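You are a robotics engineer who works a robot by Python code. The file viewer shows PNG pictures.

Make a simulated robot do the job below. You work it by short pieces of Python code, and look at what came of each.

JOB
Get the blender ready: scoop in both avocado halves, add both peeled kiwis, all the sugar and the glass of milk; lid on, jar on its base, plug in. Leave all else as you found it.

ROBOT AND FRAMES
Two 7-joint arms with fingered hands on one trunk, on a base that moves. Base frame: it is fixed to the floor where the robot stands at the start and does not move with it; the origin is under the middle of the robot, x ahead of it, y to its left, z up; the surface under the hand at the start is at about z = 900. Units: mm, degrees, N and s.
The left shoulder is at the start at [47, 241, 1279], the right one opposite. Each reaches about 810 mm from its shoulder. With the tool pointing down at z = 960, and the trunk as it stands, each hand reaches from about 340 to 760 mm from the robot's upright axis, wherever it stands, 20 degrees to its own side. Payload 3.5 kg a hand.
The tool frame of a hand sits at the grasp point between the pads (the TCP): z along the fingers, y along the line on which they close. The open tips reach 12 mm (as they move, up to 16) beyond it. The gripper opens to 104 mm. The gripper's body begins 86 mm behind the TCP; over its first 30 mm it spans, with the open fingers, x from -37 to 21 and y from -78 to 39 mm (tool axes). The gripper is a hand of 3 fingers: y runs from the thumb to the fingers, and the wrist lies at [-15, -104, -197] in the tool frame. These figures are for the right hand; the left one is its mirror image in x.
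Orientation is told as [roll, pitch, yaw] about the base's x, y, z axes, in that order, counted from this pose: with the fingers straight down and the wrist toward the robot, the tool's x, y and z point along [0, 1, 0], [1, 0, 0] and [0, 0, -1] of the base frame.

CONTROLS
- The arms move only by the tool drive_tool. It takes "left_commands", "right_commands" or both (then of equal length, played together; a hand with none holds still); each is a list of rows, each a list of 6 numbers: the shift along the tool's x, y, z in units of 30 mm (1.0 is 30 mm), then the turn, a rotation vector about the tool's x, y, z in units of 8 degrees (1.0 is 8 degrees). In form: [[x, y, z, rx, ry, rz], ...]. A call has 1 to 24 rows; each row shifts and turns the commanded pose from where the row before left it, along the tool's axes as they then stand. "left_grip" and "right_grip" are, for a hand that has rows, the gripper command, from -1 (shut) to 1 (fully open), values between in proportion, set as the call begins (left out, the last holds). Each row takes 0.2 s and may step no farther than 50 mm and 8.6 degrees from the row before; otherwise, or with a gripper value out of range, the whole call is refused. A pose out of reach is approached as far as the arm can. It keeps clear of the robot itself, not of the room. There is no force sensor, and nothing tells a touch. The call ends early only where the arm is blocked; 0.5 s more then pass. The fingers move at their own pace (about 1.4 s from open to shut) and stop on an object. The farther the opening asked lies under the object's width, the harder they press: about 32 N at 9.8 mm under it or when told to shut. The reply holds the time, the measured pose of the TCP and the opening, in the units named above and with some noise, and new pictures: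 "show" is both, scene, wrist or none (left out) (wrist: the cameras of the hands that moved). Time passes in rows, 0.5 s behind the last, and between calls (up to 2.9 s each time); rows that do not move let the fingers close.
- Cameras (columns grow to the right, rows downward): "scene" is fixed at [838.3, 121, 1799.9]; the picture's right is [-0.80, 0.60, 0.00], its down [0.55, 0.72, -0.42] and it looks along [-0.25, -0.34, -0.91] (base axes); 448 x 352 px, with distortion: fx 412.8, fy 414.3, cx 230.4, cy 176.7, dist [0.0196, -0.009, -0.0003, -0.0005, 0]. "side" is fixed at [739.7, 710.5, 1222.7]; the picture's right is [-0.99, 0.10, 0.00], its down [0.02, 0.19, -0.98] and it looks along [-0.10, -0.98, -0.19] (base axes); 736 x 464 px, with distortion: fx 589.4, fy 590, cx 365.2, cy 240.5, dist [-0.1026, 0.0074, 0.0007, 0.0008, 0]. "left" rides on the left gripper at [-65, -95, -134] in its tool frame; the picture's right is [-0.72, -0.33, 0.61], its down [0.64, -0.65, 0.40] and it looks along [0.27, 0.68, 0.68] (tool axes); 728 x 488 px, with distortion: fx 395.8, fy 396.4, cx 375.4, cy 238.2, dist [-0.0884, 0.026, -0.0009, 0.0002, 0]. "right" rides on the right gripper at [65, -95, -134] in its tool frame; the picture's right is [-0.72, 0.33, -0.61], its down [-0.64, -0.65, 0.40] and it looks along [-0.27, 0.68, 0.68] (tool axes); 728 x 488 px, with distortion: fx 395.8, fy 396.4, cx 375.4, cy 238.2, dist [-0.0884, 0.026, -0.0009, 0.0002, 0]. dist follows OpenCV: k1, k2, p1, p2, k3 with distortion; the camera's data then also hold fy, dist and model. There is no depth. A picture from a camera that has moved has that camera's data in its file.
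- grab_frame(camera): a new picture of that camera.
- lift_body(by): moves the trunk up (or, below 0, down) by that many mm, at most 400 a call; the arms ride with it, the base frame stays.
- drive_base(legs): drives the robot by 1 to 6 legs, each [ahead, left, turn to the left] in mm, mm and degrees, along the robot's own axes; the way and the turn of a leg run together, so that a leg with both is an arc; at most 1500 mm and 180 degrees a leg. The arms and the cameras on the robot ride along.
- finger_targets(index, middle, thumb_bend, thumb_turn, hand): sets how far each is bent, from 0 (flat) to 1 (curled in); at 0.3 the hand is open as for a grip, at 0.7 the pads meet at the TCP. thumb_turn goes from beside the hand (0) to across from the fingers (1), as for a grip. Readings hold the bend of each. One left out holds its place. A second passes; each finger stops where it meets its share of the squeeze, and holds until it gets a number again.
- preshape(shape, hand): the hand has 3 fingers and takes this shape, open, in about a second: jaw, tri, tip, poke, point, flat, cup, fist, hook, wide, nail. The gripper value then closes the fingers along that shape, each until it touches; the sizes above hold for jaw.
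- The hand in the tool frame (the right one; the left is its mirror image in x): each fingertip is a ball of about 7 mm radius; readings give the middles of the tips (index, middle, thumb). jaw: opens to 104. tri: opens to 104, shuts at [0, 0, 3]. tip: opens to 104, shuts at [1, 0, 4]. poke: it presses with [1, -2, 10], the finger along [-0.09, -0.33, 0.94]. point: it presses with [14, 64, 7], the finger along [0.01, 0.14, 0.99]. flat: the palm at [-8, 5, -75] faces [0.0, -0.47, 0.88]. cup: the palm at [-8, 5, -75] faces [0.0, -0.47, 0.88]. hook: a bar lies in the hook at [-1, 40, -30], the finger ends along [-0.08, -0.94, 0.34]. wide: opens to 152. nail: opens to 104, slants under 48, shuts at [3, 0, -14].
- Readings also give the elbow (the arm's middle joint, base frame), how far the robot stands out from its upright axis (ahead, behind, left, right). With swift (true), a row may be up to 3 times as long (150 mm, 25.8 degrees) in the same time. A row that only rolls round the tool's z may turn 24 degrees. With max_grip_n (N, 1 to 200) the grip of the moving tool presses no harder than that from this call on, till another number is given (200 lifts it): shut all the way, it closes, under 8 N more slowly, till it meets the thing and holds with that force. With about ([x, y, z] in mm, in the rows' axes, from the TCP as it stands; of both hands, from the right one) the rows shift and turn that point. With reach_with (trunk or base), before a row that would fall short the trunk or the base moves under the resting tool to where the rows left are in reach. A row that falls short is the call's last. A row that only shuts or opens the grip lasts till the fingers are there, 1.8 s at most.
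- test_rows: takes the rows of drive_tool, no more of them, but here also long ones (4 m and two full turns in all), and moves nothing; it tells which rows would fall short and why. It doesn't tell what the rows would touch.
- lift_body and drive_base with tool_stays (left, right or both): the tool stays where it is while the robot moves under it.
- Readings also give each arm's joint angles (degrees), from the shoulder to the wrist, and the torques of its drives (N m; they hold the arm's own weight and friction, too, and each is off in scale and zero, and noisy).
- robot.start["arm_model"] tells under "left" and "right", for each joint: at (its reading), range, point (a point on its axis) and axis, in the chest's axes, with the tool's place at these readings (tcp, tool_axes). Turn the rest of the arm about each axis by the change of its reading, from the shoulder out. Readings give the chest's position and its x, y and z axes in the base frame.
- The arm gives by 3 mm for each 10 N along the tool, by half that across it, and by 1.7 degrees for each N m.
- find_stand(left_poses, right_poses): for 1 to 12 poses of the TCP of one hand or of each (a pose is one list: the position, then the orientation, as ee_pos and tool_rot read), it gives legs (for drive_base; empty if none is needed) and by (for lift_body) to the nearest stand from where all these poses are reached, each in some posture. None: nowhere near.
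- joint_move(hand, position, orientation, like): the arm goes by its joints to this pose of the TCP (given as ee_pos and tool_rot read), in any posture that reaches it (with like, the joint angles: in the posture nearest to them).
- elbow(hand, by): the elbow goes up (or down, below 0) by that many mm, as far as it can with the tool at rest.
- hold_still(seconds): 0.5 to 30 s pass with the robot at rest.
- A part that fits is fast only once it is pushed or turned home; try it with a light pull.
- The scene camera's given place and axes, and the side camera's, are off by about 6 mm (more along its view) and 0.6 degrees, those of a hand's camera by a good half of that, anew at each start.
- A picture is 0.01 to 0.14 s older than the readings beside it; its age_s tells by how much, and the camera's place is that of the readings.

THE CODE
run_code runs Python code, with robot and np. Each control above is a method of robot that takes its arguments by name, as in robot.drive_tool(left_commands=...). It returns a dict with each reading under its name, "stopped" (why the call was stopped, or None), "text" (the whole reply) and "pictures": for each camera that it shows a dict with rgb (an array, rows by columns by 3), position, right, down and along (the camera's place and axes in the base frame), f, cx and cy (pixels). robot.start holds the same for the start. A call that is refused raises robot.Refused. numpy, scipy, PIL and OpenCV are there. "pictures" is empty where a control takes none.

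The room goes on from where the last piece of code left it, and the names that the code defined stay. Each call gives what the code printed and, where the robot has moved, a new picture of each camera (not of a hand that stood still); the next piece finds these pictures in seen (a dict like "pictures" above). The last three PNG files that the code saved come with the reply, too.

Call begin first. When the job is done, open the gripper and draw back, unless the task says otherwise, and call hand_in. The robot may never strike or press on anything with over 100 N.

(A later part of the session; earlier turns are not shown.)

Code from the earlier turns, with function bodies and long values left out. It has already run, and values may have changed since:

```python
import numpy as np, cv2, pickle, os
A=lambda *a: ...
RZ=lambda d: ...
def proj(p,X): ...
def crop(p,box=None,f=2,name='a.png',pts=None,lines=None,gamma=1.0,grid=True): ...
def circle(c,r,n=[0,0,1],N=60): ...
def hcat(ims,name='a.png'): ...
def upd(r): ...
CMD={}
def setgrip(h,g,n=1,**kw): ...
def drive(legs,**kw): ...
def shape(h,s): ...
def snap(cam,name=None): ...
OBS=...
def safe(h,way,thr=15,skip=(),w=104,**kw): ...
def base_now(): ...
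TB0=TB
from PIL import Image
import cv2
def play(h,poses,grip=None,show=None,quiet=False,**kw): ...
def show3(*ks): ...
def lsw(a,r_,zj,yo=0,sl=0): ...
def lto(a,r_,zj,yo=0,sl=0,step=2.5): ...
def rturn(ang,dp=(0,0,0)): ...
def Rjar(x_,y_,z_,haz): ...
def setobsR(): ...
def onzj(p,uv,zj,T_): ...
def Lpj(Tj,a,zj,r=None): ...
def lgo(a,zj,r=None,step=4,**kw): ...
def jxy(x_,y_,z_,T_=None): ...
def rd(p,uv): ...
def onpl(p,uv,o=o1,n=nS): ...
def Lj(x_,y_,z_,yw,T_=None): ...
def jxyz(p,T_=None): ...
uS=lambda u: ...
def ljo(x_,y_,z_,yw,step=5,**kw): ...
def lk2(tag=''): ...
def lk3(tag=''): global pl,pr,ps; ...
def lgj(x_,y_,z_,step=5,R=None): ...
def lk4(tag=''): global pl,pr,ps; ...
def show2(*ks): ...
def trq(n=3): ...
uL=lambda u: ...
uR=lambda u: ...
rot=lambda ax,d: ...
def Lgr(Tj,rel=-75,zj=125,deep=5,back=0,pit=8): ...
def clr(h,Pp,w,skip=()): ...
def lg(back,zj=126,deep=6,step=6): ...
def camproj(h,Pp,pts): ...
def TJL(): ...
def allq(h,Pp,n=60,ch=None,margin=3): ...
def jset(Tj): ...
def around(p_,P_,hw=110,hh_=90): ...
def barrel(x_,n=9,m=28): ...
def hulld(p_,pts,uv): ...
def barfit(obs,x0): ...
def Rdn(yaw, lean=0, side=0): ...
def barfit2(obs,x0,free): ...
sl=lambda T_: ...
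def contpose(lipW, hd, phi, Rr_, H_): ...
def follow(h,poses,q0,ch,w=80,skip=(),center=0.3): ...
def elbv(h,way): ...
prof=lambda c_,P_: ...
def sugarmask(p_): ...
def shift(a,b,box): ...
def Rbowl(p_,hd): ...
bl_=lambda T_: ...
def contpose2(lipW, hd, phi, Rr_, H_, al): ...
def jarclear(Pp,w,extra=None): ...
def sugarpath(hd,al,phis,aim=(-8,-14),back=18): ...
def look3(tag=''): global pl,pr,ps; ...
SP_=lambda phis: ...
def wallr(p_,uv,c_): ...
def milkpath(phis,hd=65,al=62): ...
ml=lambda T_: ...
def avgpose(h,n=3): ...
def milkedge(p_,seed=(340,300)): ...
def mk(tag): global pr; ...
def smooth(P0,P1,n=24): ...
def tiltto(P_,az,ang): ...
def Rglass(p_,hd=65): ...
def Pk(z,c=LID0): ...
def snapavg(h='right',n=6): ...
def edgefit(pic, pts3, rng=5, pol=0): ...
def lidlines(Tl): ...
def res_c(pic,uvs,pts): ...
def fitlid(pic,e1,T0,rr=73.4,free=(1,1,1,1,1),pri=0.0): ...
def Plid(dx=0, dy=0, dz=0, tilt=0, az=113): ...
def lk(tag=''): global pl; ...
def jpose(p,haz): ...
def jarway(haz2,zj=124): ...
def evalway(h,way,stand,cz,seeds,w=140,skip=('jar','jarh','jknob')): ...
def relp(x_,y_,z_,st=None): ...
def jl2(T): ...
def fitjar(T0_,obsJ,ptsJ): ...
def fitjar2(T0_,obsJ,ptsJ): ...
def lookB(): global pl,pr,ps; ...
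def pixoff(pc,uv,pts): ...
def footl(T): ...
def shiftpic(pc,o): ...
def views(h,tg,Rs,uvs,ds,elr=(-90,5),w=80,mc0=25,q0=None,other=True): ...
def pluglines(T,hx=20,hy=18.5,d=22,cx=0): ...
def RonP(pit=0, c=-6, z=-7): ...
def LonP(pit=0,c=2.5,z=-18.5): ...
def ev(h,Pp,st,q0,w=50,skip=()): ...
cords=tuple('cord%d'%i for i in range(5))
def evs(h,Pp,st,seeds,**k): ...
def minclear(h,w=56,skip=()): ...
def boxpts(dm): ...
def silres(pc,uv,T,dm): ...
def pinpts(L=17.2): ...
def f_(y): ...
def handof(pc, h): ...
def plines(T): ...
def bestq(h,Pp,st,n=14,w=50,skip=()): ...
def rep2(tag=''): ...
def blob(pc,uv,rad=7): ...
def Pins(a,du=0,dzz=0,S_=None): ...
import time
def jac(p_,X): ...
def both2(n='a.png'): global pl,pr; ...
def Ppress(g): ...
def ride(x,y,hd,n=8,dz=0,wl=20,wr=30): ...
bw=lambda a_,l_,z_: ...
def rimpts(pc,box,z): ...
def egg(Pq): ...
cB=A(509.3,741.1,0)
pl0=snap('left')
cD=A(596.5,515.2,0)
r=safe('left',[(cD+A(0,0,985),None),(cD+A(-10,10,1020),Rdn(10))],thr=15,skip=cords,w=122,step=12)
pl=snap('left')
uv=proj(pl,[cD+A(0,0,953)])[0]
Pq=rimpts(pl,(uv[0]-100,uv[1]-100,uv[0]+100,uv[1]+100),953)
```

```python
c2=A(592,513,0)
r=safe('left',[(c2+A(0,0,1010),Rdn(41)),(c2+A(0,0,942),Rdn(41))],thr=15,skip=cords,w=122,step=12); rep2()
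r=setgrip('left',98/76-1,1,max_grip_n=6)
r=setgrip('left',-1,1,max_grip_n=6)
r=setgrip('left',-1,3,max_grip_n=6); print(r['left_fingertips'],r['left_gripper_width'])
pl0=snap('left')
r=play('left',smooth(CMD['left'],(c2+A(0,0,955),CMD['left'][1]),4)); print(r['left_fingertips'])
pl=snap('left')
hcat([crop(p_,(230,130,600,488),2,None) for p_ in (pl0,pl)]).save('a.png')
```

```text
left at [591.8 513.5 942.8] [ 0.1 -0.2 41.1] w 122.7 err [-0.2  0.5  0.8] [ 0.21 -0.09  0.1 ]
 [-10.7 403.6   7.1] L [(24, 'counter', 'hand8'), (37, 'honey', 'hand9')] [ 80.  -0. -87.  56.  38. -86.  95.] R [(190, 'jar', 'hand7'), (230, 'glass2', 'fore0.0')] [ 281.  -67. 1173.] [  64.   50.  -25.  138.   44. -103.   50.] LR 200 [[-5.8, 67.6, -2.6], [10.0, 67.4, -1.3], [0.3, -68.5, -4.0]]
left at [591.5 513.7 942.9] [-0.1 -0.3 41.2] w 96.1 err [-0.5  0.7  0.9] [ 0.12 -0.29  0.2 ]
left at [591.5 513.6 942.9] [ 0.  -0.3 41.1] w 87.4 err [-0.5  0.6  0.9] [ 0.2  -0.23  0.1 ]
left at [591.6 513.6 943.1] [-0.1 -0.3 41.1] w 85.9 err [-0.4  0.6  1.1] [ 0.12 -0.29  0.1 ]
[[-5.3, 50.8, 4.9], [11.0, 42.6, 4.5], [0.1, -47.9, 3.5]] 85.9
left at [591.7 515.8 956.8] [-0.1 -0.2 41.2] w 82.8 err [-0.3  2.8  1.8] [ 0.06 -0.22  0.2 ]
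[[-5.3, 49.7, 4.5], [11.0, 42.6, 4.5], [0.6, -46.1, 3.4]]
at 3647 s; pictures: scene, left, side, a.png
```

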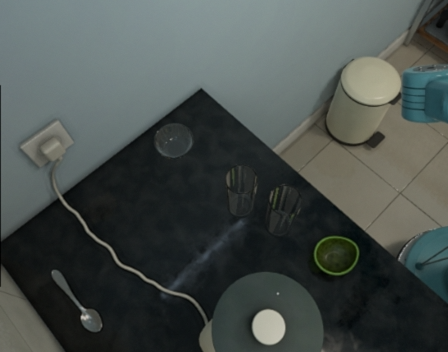

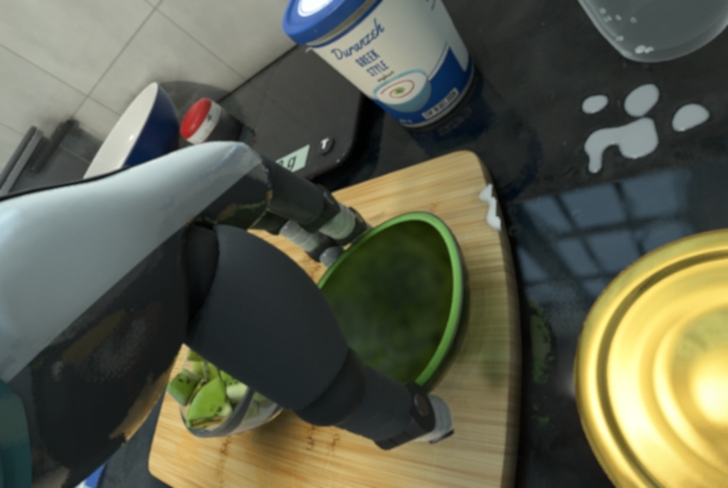

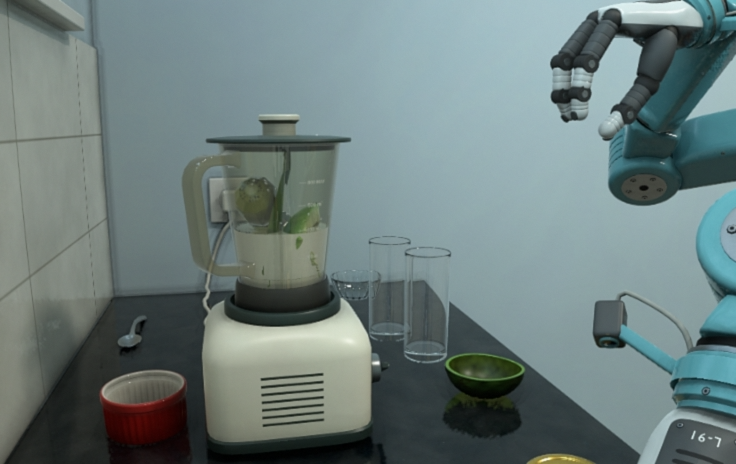

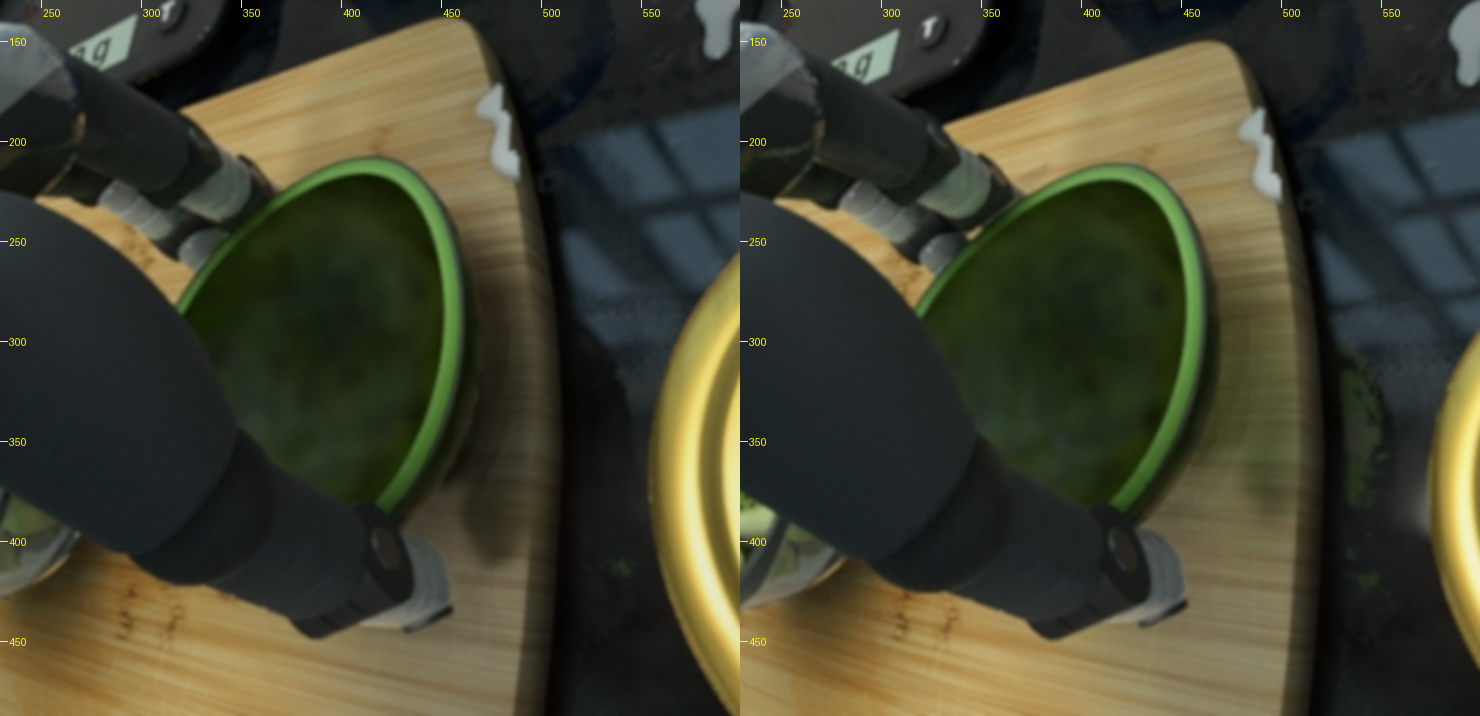

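```python
c3=A(597,517,0)
r=safe('left',[(c3+A(0,0,955),Rdn(-20)),(c3+A(0,0,941),Rdn(-20))],thr=15,skip=cords,w=95,step=5,rstep=5)
r=setgrip('left',-1,1,max_grip_n=3)
r=setgrip('left',100/76-1,2); r=setgrip('left',122/76-1,1)
r=safe('left',[(c3+A(0,0,990),None),(cD+A(-30,30,1060),Rdn(7))],thr=15,skip=cords,w=122,step=12); rep2()
pl=snap('left'); uv=proj(pl,[cD+A(0,0,953)])[0]
Pq=rimpts(pl,(uv[0]-85,uv[1]-85,uv[0]+85,uv[1]+85),953); cB2,axB2=egg(Pq)
a_=np.radians(-77)
crop(pl,(uv[0]-130,uv[1]-130,uv[0]+130,uv[1]+130),3,'a.png',lines=[circle(cD+A(0,0,953),44),A([TB0[0],TB0[0]+A(np.cos(a_),np.sin(a_),0)*50])])
print(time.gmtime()[3:6])
```

```text
left at [596.2 518.8 942.4] [  0.1  -0.2 -20. ] w 76.8 err [-0.8  1.8  1.4] [ 0.03 -0.22  0.  ]
left at [596.  518.4 942.4] [  0.2  -0.2 -20.1] w 76.2 err [-1.   1.4  1.4] [ 0.12 -0.26 -0.1 ]
left at [596.2 518.5 942.5] [  0.2  -0.2 -20.1] w 97.8 err [-0.8  1.5  1.5] [ 0.12 -0.26 -0.1 ]
left at [596.1 518.5 942.5] [  0.2  -0.2 -20.1] w 117.8 err [-0.9  1.5  1.5] [ 0.12 -0.26 -0.1 ]
left at [ 564.6  545.9 1060.9] [-0.1 -0.5  7.1] w 117.8 err [-1.9  0.7  0.9] [-0.04 -0.51  0.1 ]
 [-10.7 403.6   7.1] L [(68, 'kbowl', 'hand8'), (120, 'honey', 'hand11')] [ 91.  22. -84.  88.  51. -78.  68.] R [(191, 'jar', 'hand7'), (233, 'glass2', 'fore0.0')] [ 277.  -67. 1176.] [  63.   50.  -25.  138.   43. -102.   50.] LR 218 [[-5.6, 66.2, -0.9], [11.0, 68.2, -0.8], [0.5, -68.2, -3.1]]
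c [594.  518.8 953. ] r 41.3 amp2 2.7 axis -82.6 amp3 along axis 1.01 dir3 43.0 1.06
(13, 3, 43)
at 3657 s; pictures: scene, left, side, a.png
```

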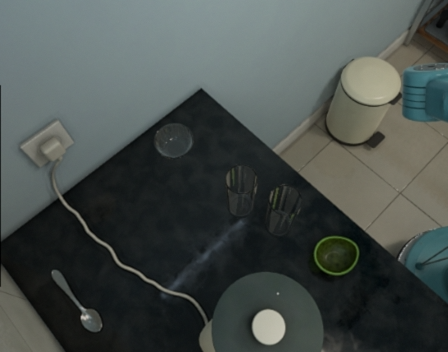

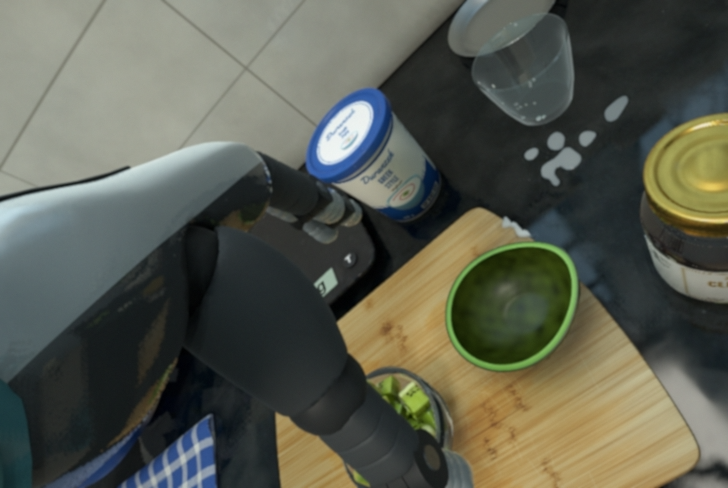

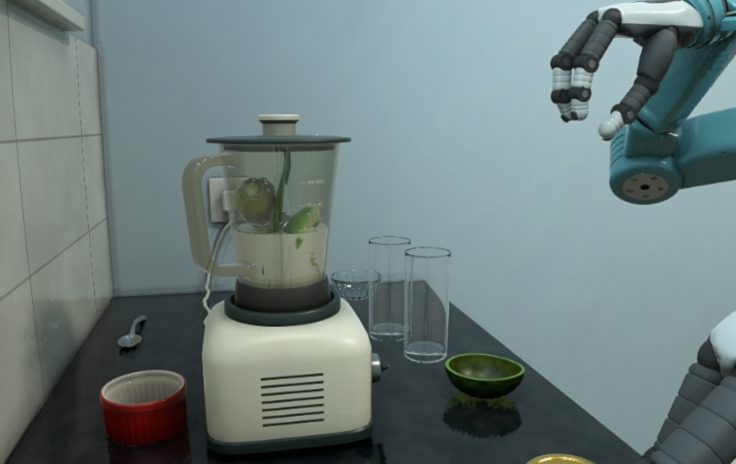

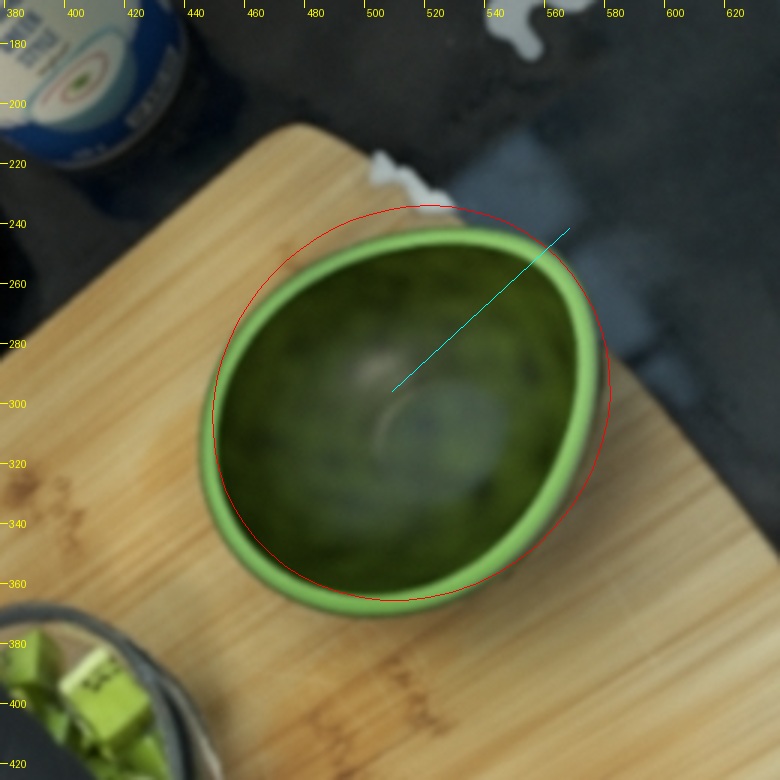

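```python
OBS['avoB']=(595,518,46,953)
b=base_now(); bw=lambda a_,l_,z_: A(b[0],b[1],0)+RZ(b[2])@A(a_,l_,z_)
r=safe('left',[(bw(500,220,1170),Rdn(b[2],15,0))],thr=30,skip=cords,w=122)
r=shape('left','jaw')
sc_=snap('scene'); sd_=snap('side')
s0=robot.start['pictures']
im=np.vstack([np.hstack([cv2.resize(s0['scene']['rgb'],None,fx=2,fy=2,interpolation=cv2.INTER_CUBIC),cv2.resize(sc_['rgb'],None,fx=2,fy=2,interpolation=cv2.INTER_CUBIC)])])
Image.fromarray(im).save('a.png')
Image.fromarray(np.hstack([s0['side']['rgb'],sd_['rgb']])).save('b.png')
crop(sd_,(165,100,395,345),4,'c.png',gamma=0.8)
```

```text
left at [ 454.5  684.4 1170.2] [ -0.1 -15.3   7.1] w 117.8 err [-3.77  0.69  0.2 ] [-0.06 -0.31 -0.03]
at 3660 s; pictures: scene, left, side, a.png, b.png, c.png
```

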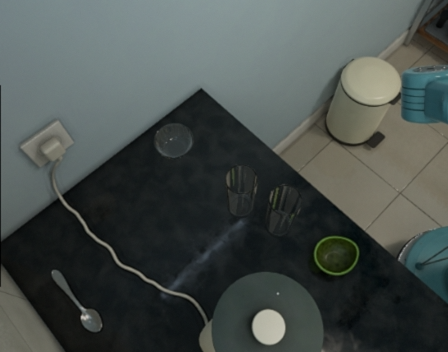

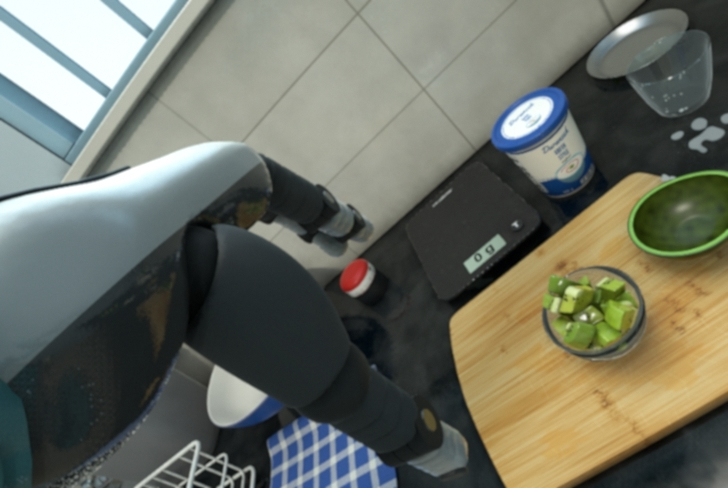

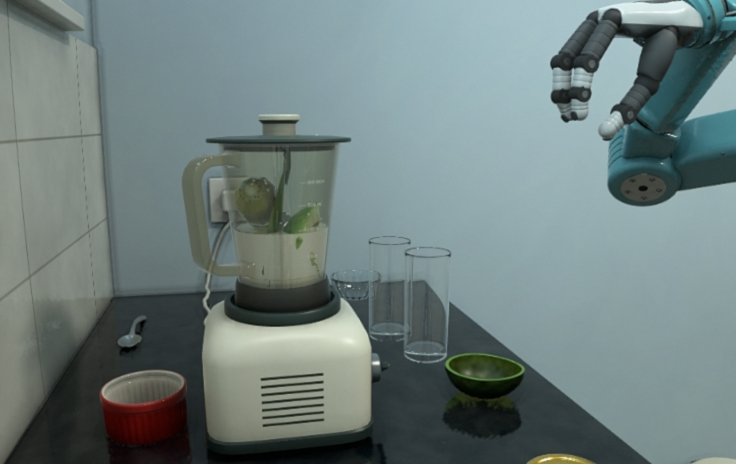

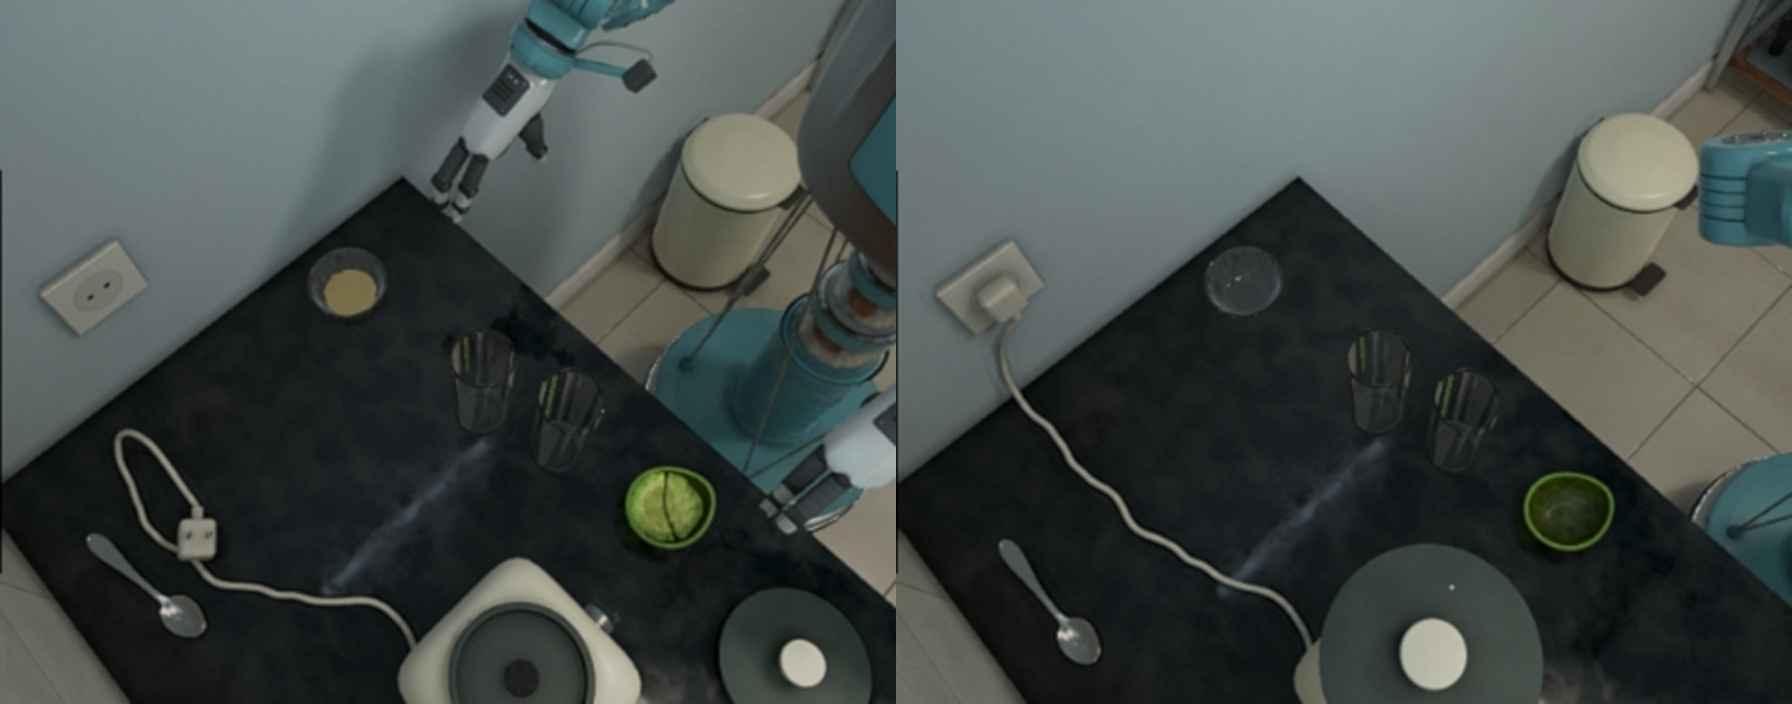

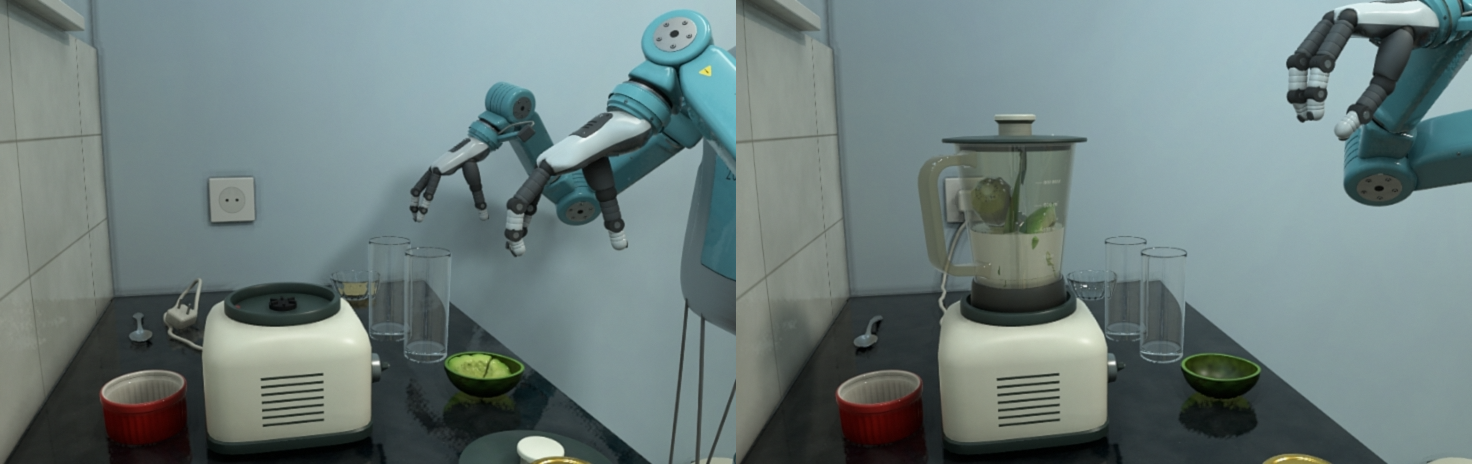

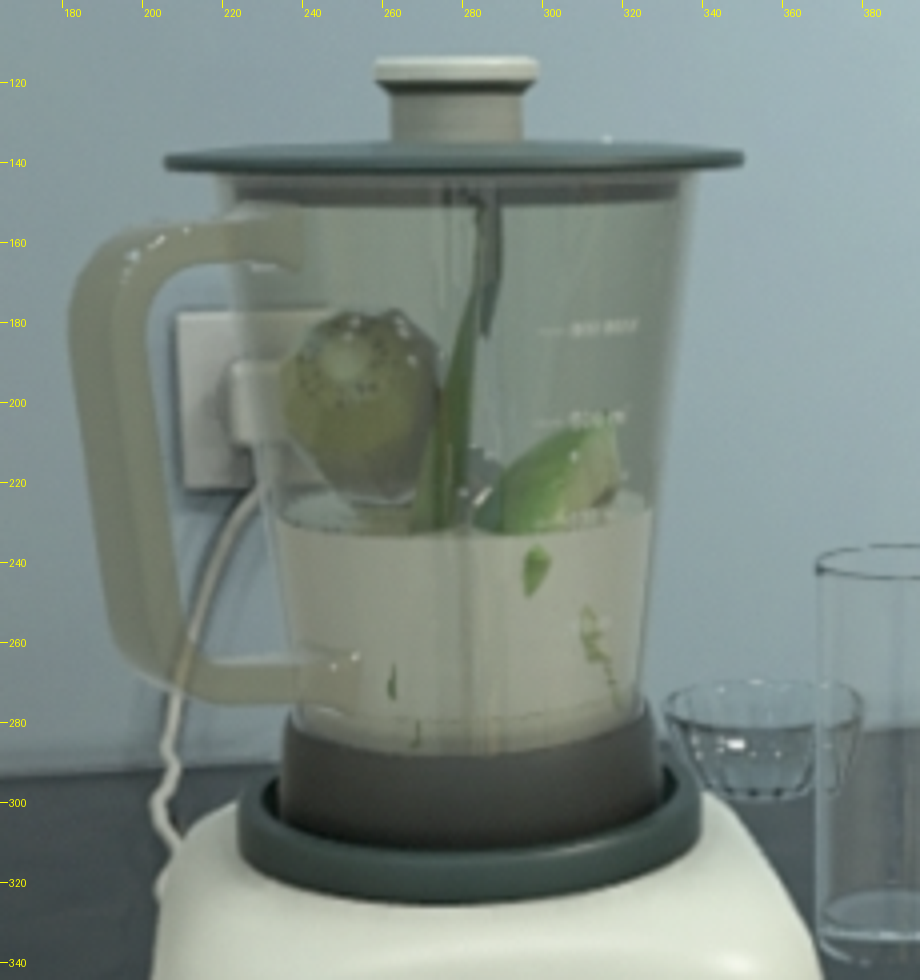

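```python
r=setgrip('right',1,1,max_grip_n=200); r=setgrip('left',1,1,max_grip_n=200)
drive([[-120,0,0]]); rep2()
r=upd(robot.hold_still(seconds=3))
pl=snap('left'); pr=snap('right')
crop(pl,None,1.3,'a.png',gamma=0.8,grid=False); crop(pr,None,1.3,'b.png',gamma=0.8,grid=False)
print(r['left_gripper_width'],r['right_gripper_width'],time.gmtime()[3:6])
```

```text
right at [ 485.2  211.9 1228.7] [  0.  -25.2   7.4] w 104.1 err [0. 0. 0.] [-0.09 -0.01 -0.14]
left at [ 454.5  684.4 1170.1] [ -0.1 -15.2   7.2] w 97.4 err [-3.77  0.69  0.1 ] [-0.07 -0.21  0.07]
base [-133.3, 384.7, 6.9]
 [-133.3  384.7    6.9] L [(225, 'kbowl', 'hand8'), (256, 'counter', 'hand11')] [100.  60. -78. 129.  53. -82.  69.] R [(300, 'jar', 'hand7'), (309, 'honey', 'hand8')] [ 152.  -66. 1173.] [  64.   50.  -25.  138.   44. -103.   50.] LR 291 [[-5.8, 54.0, 4.1], [10.9, 59.4, 4.6], [-0.4, -58.8, 2.2]]
97.4 104.1 (13, 4, 58)
at 3670 s; pictures: scene, right, left, side, a.png, b.png
```

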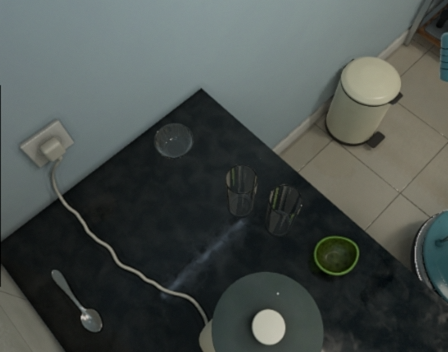

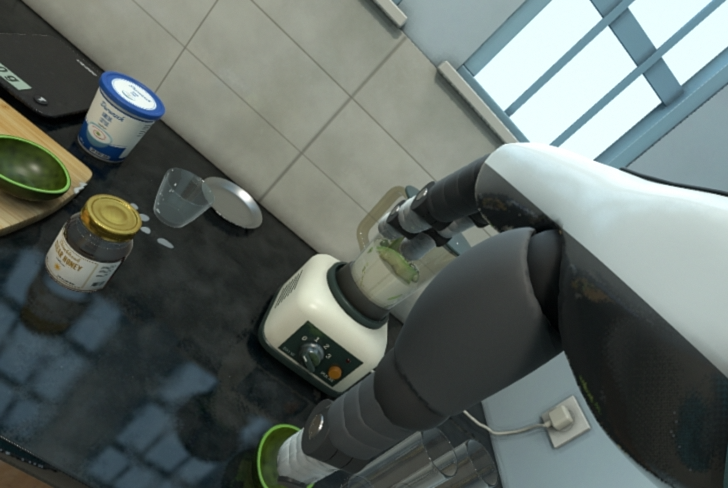

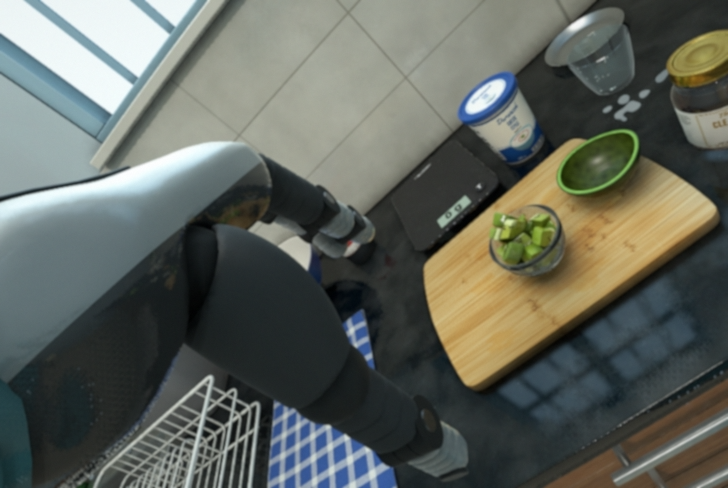

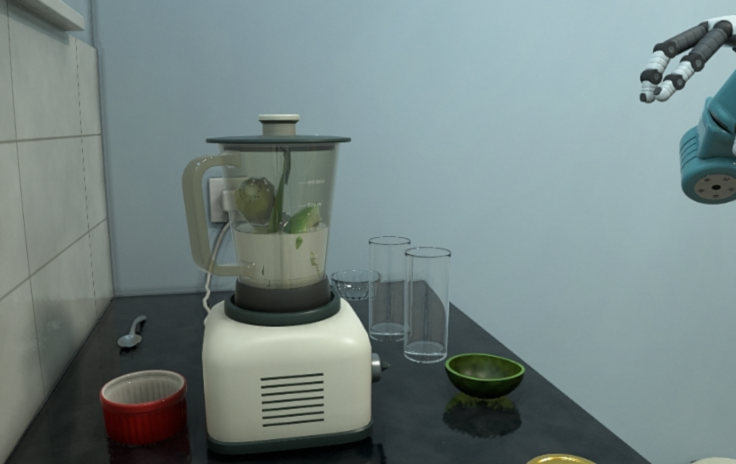

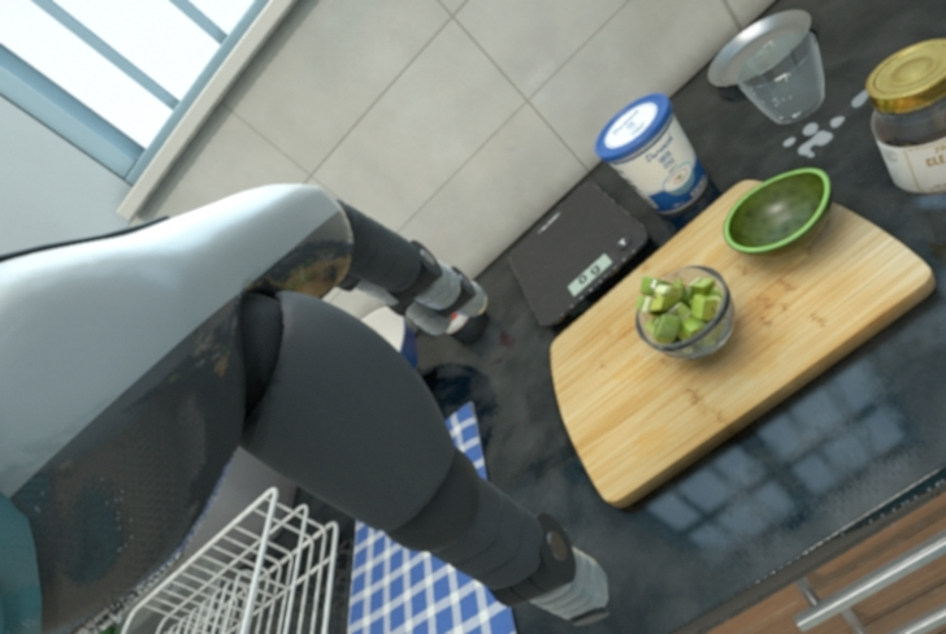

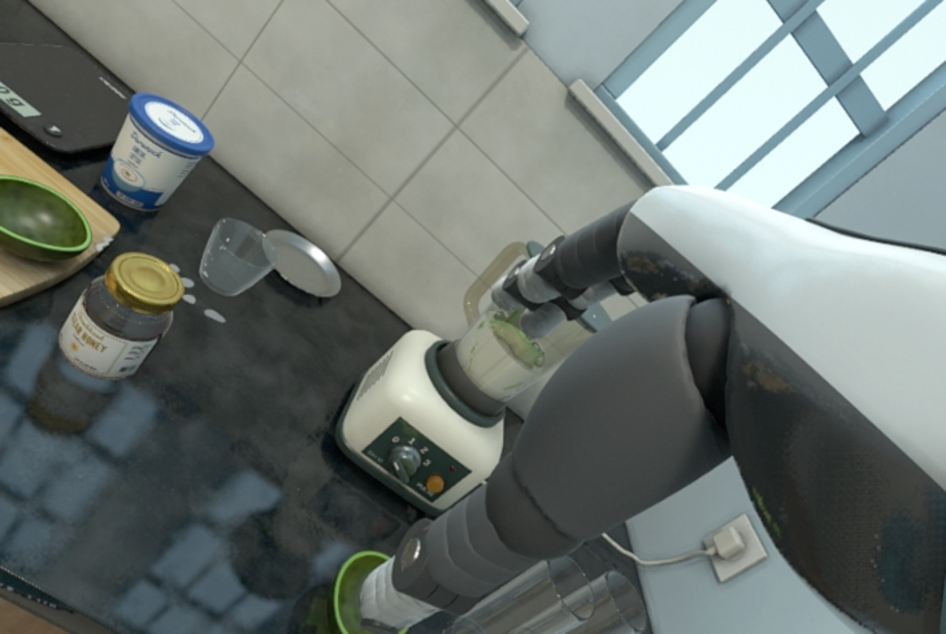

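Request:
hand_in()

```text
Handed in.
```

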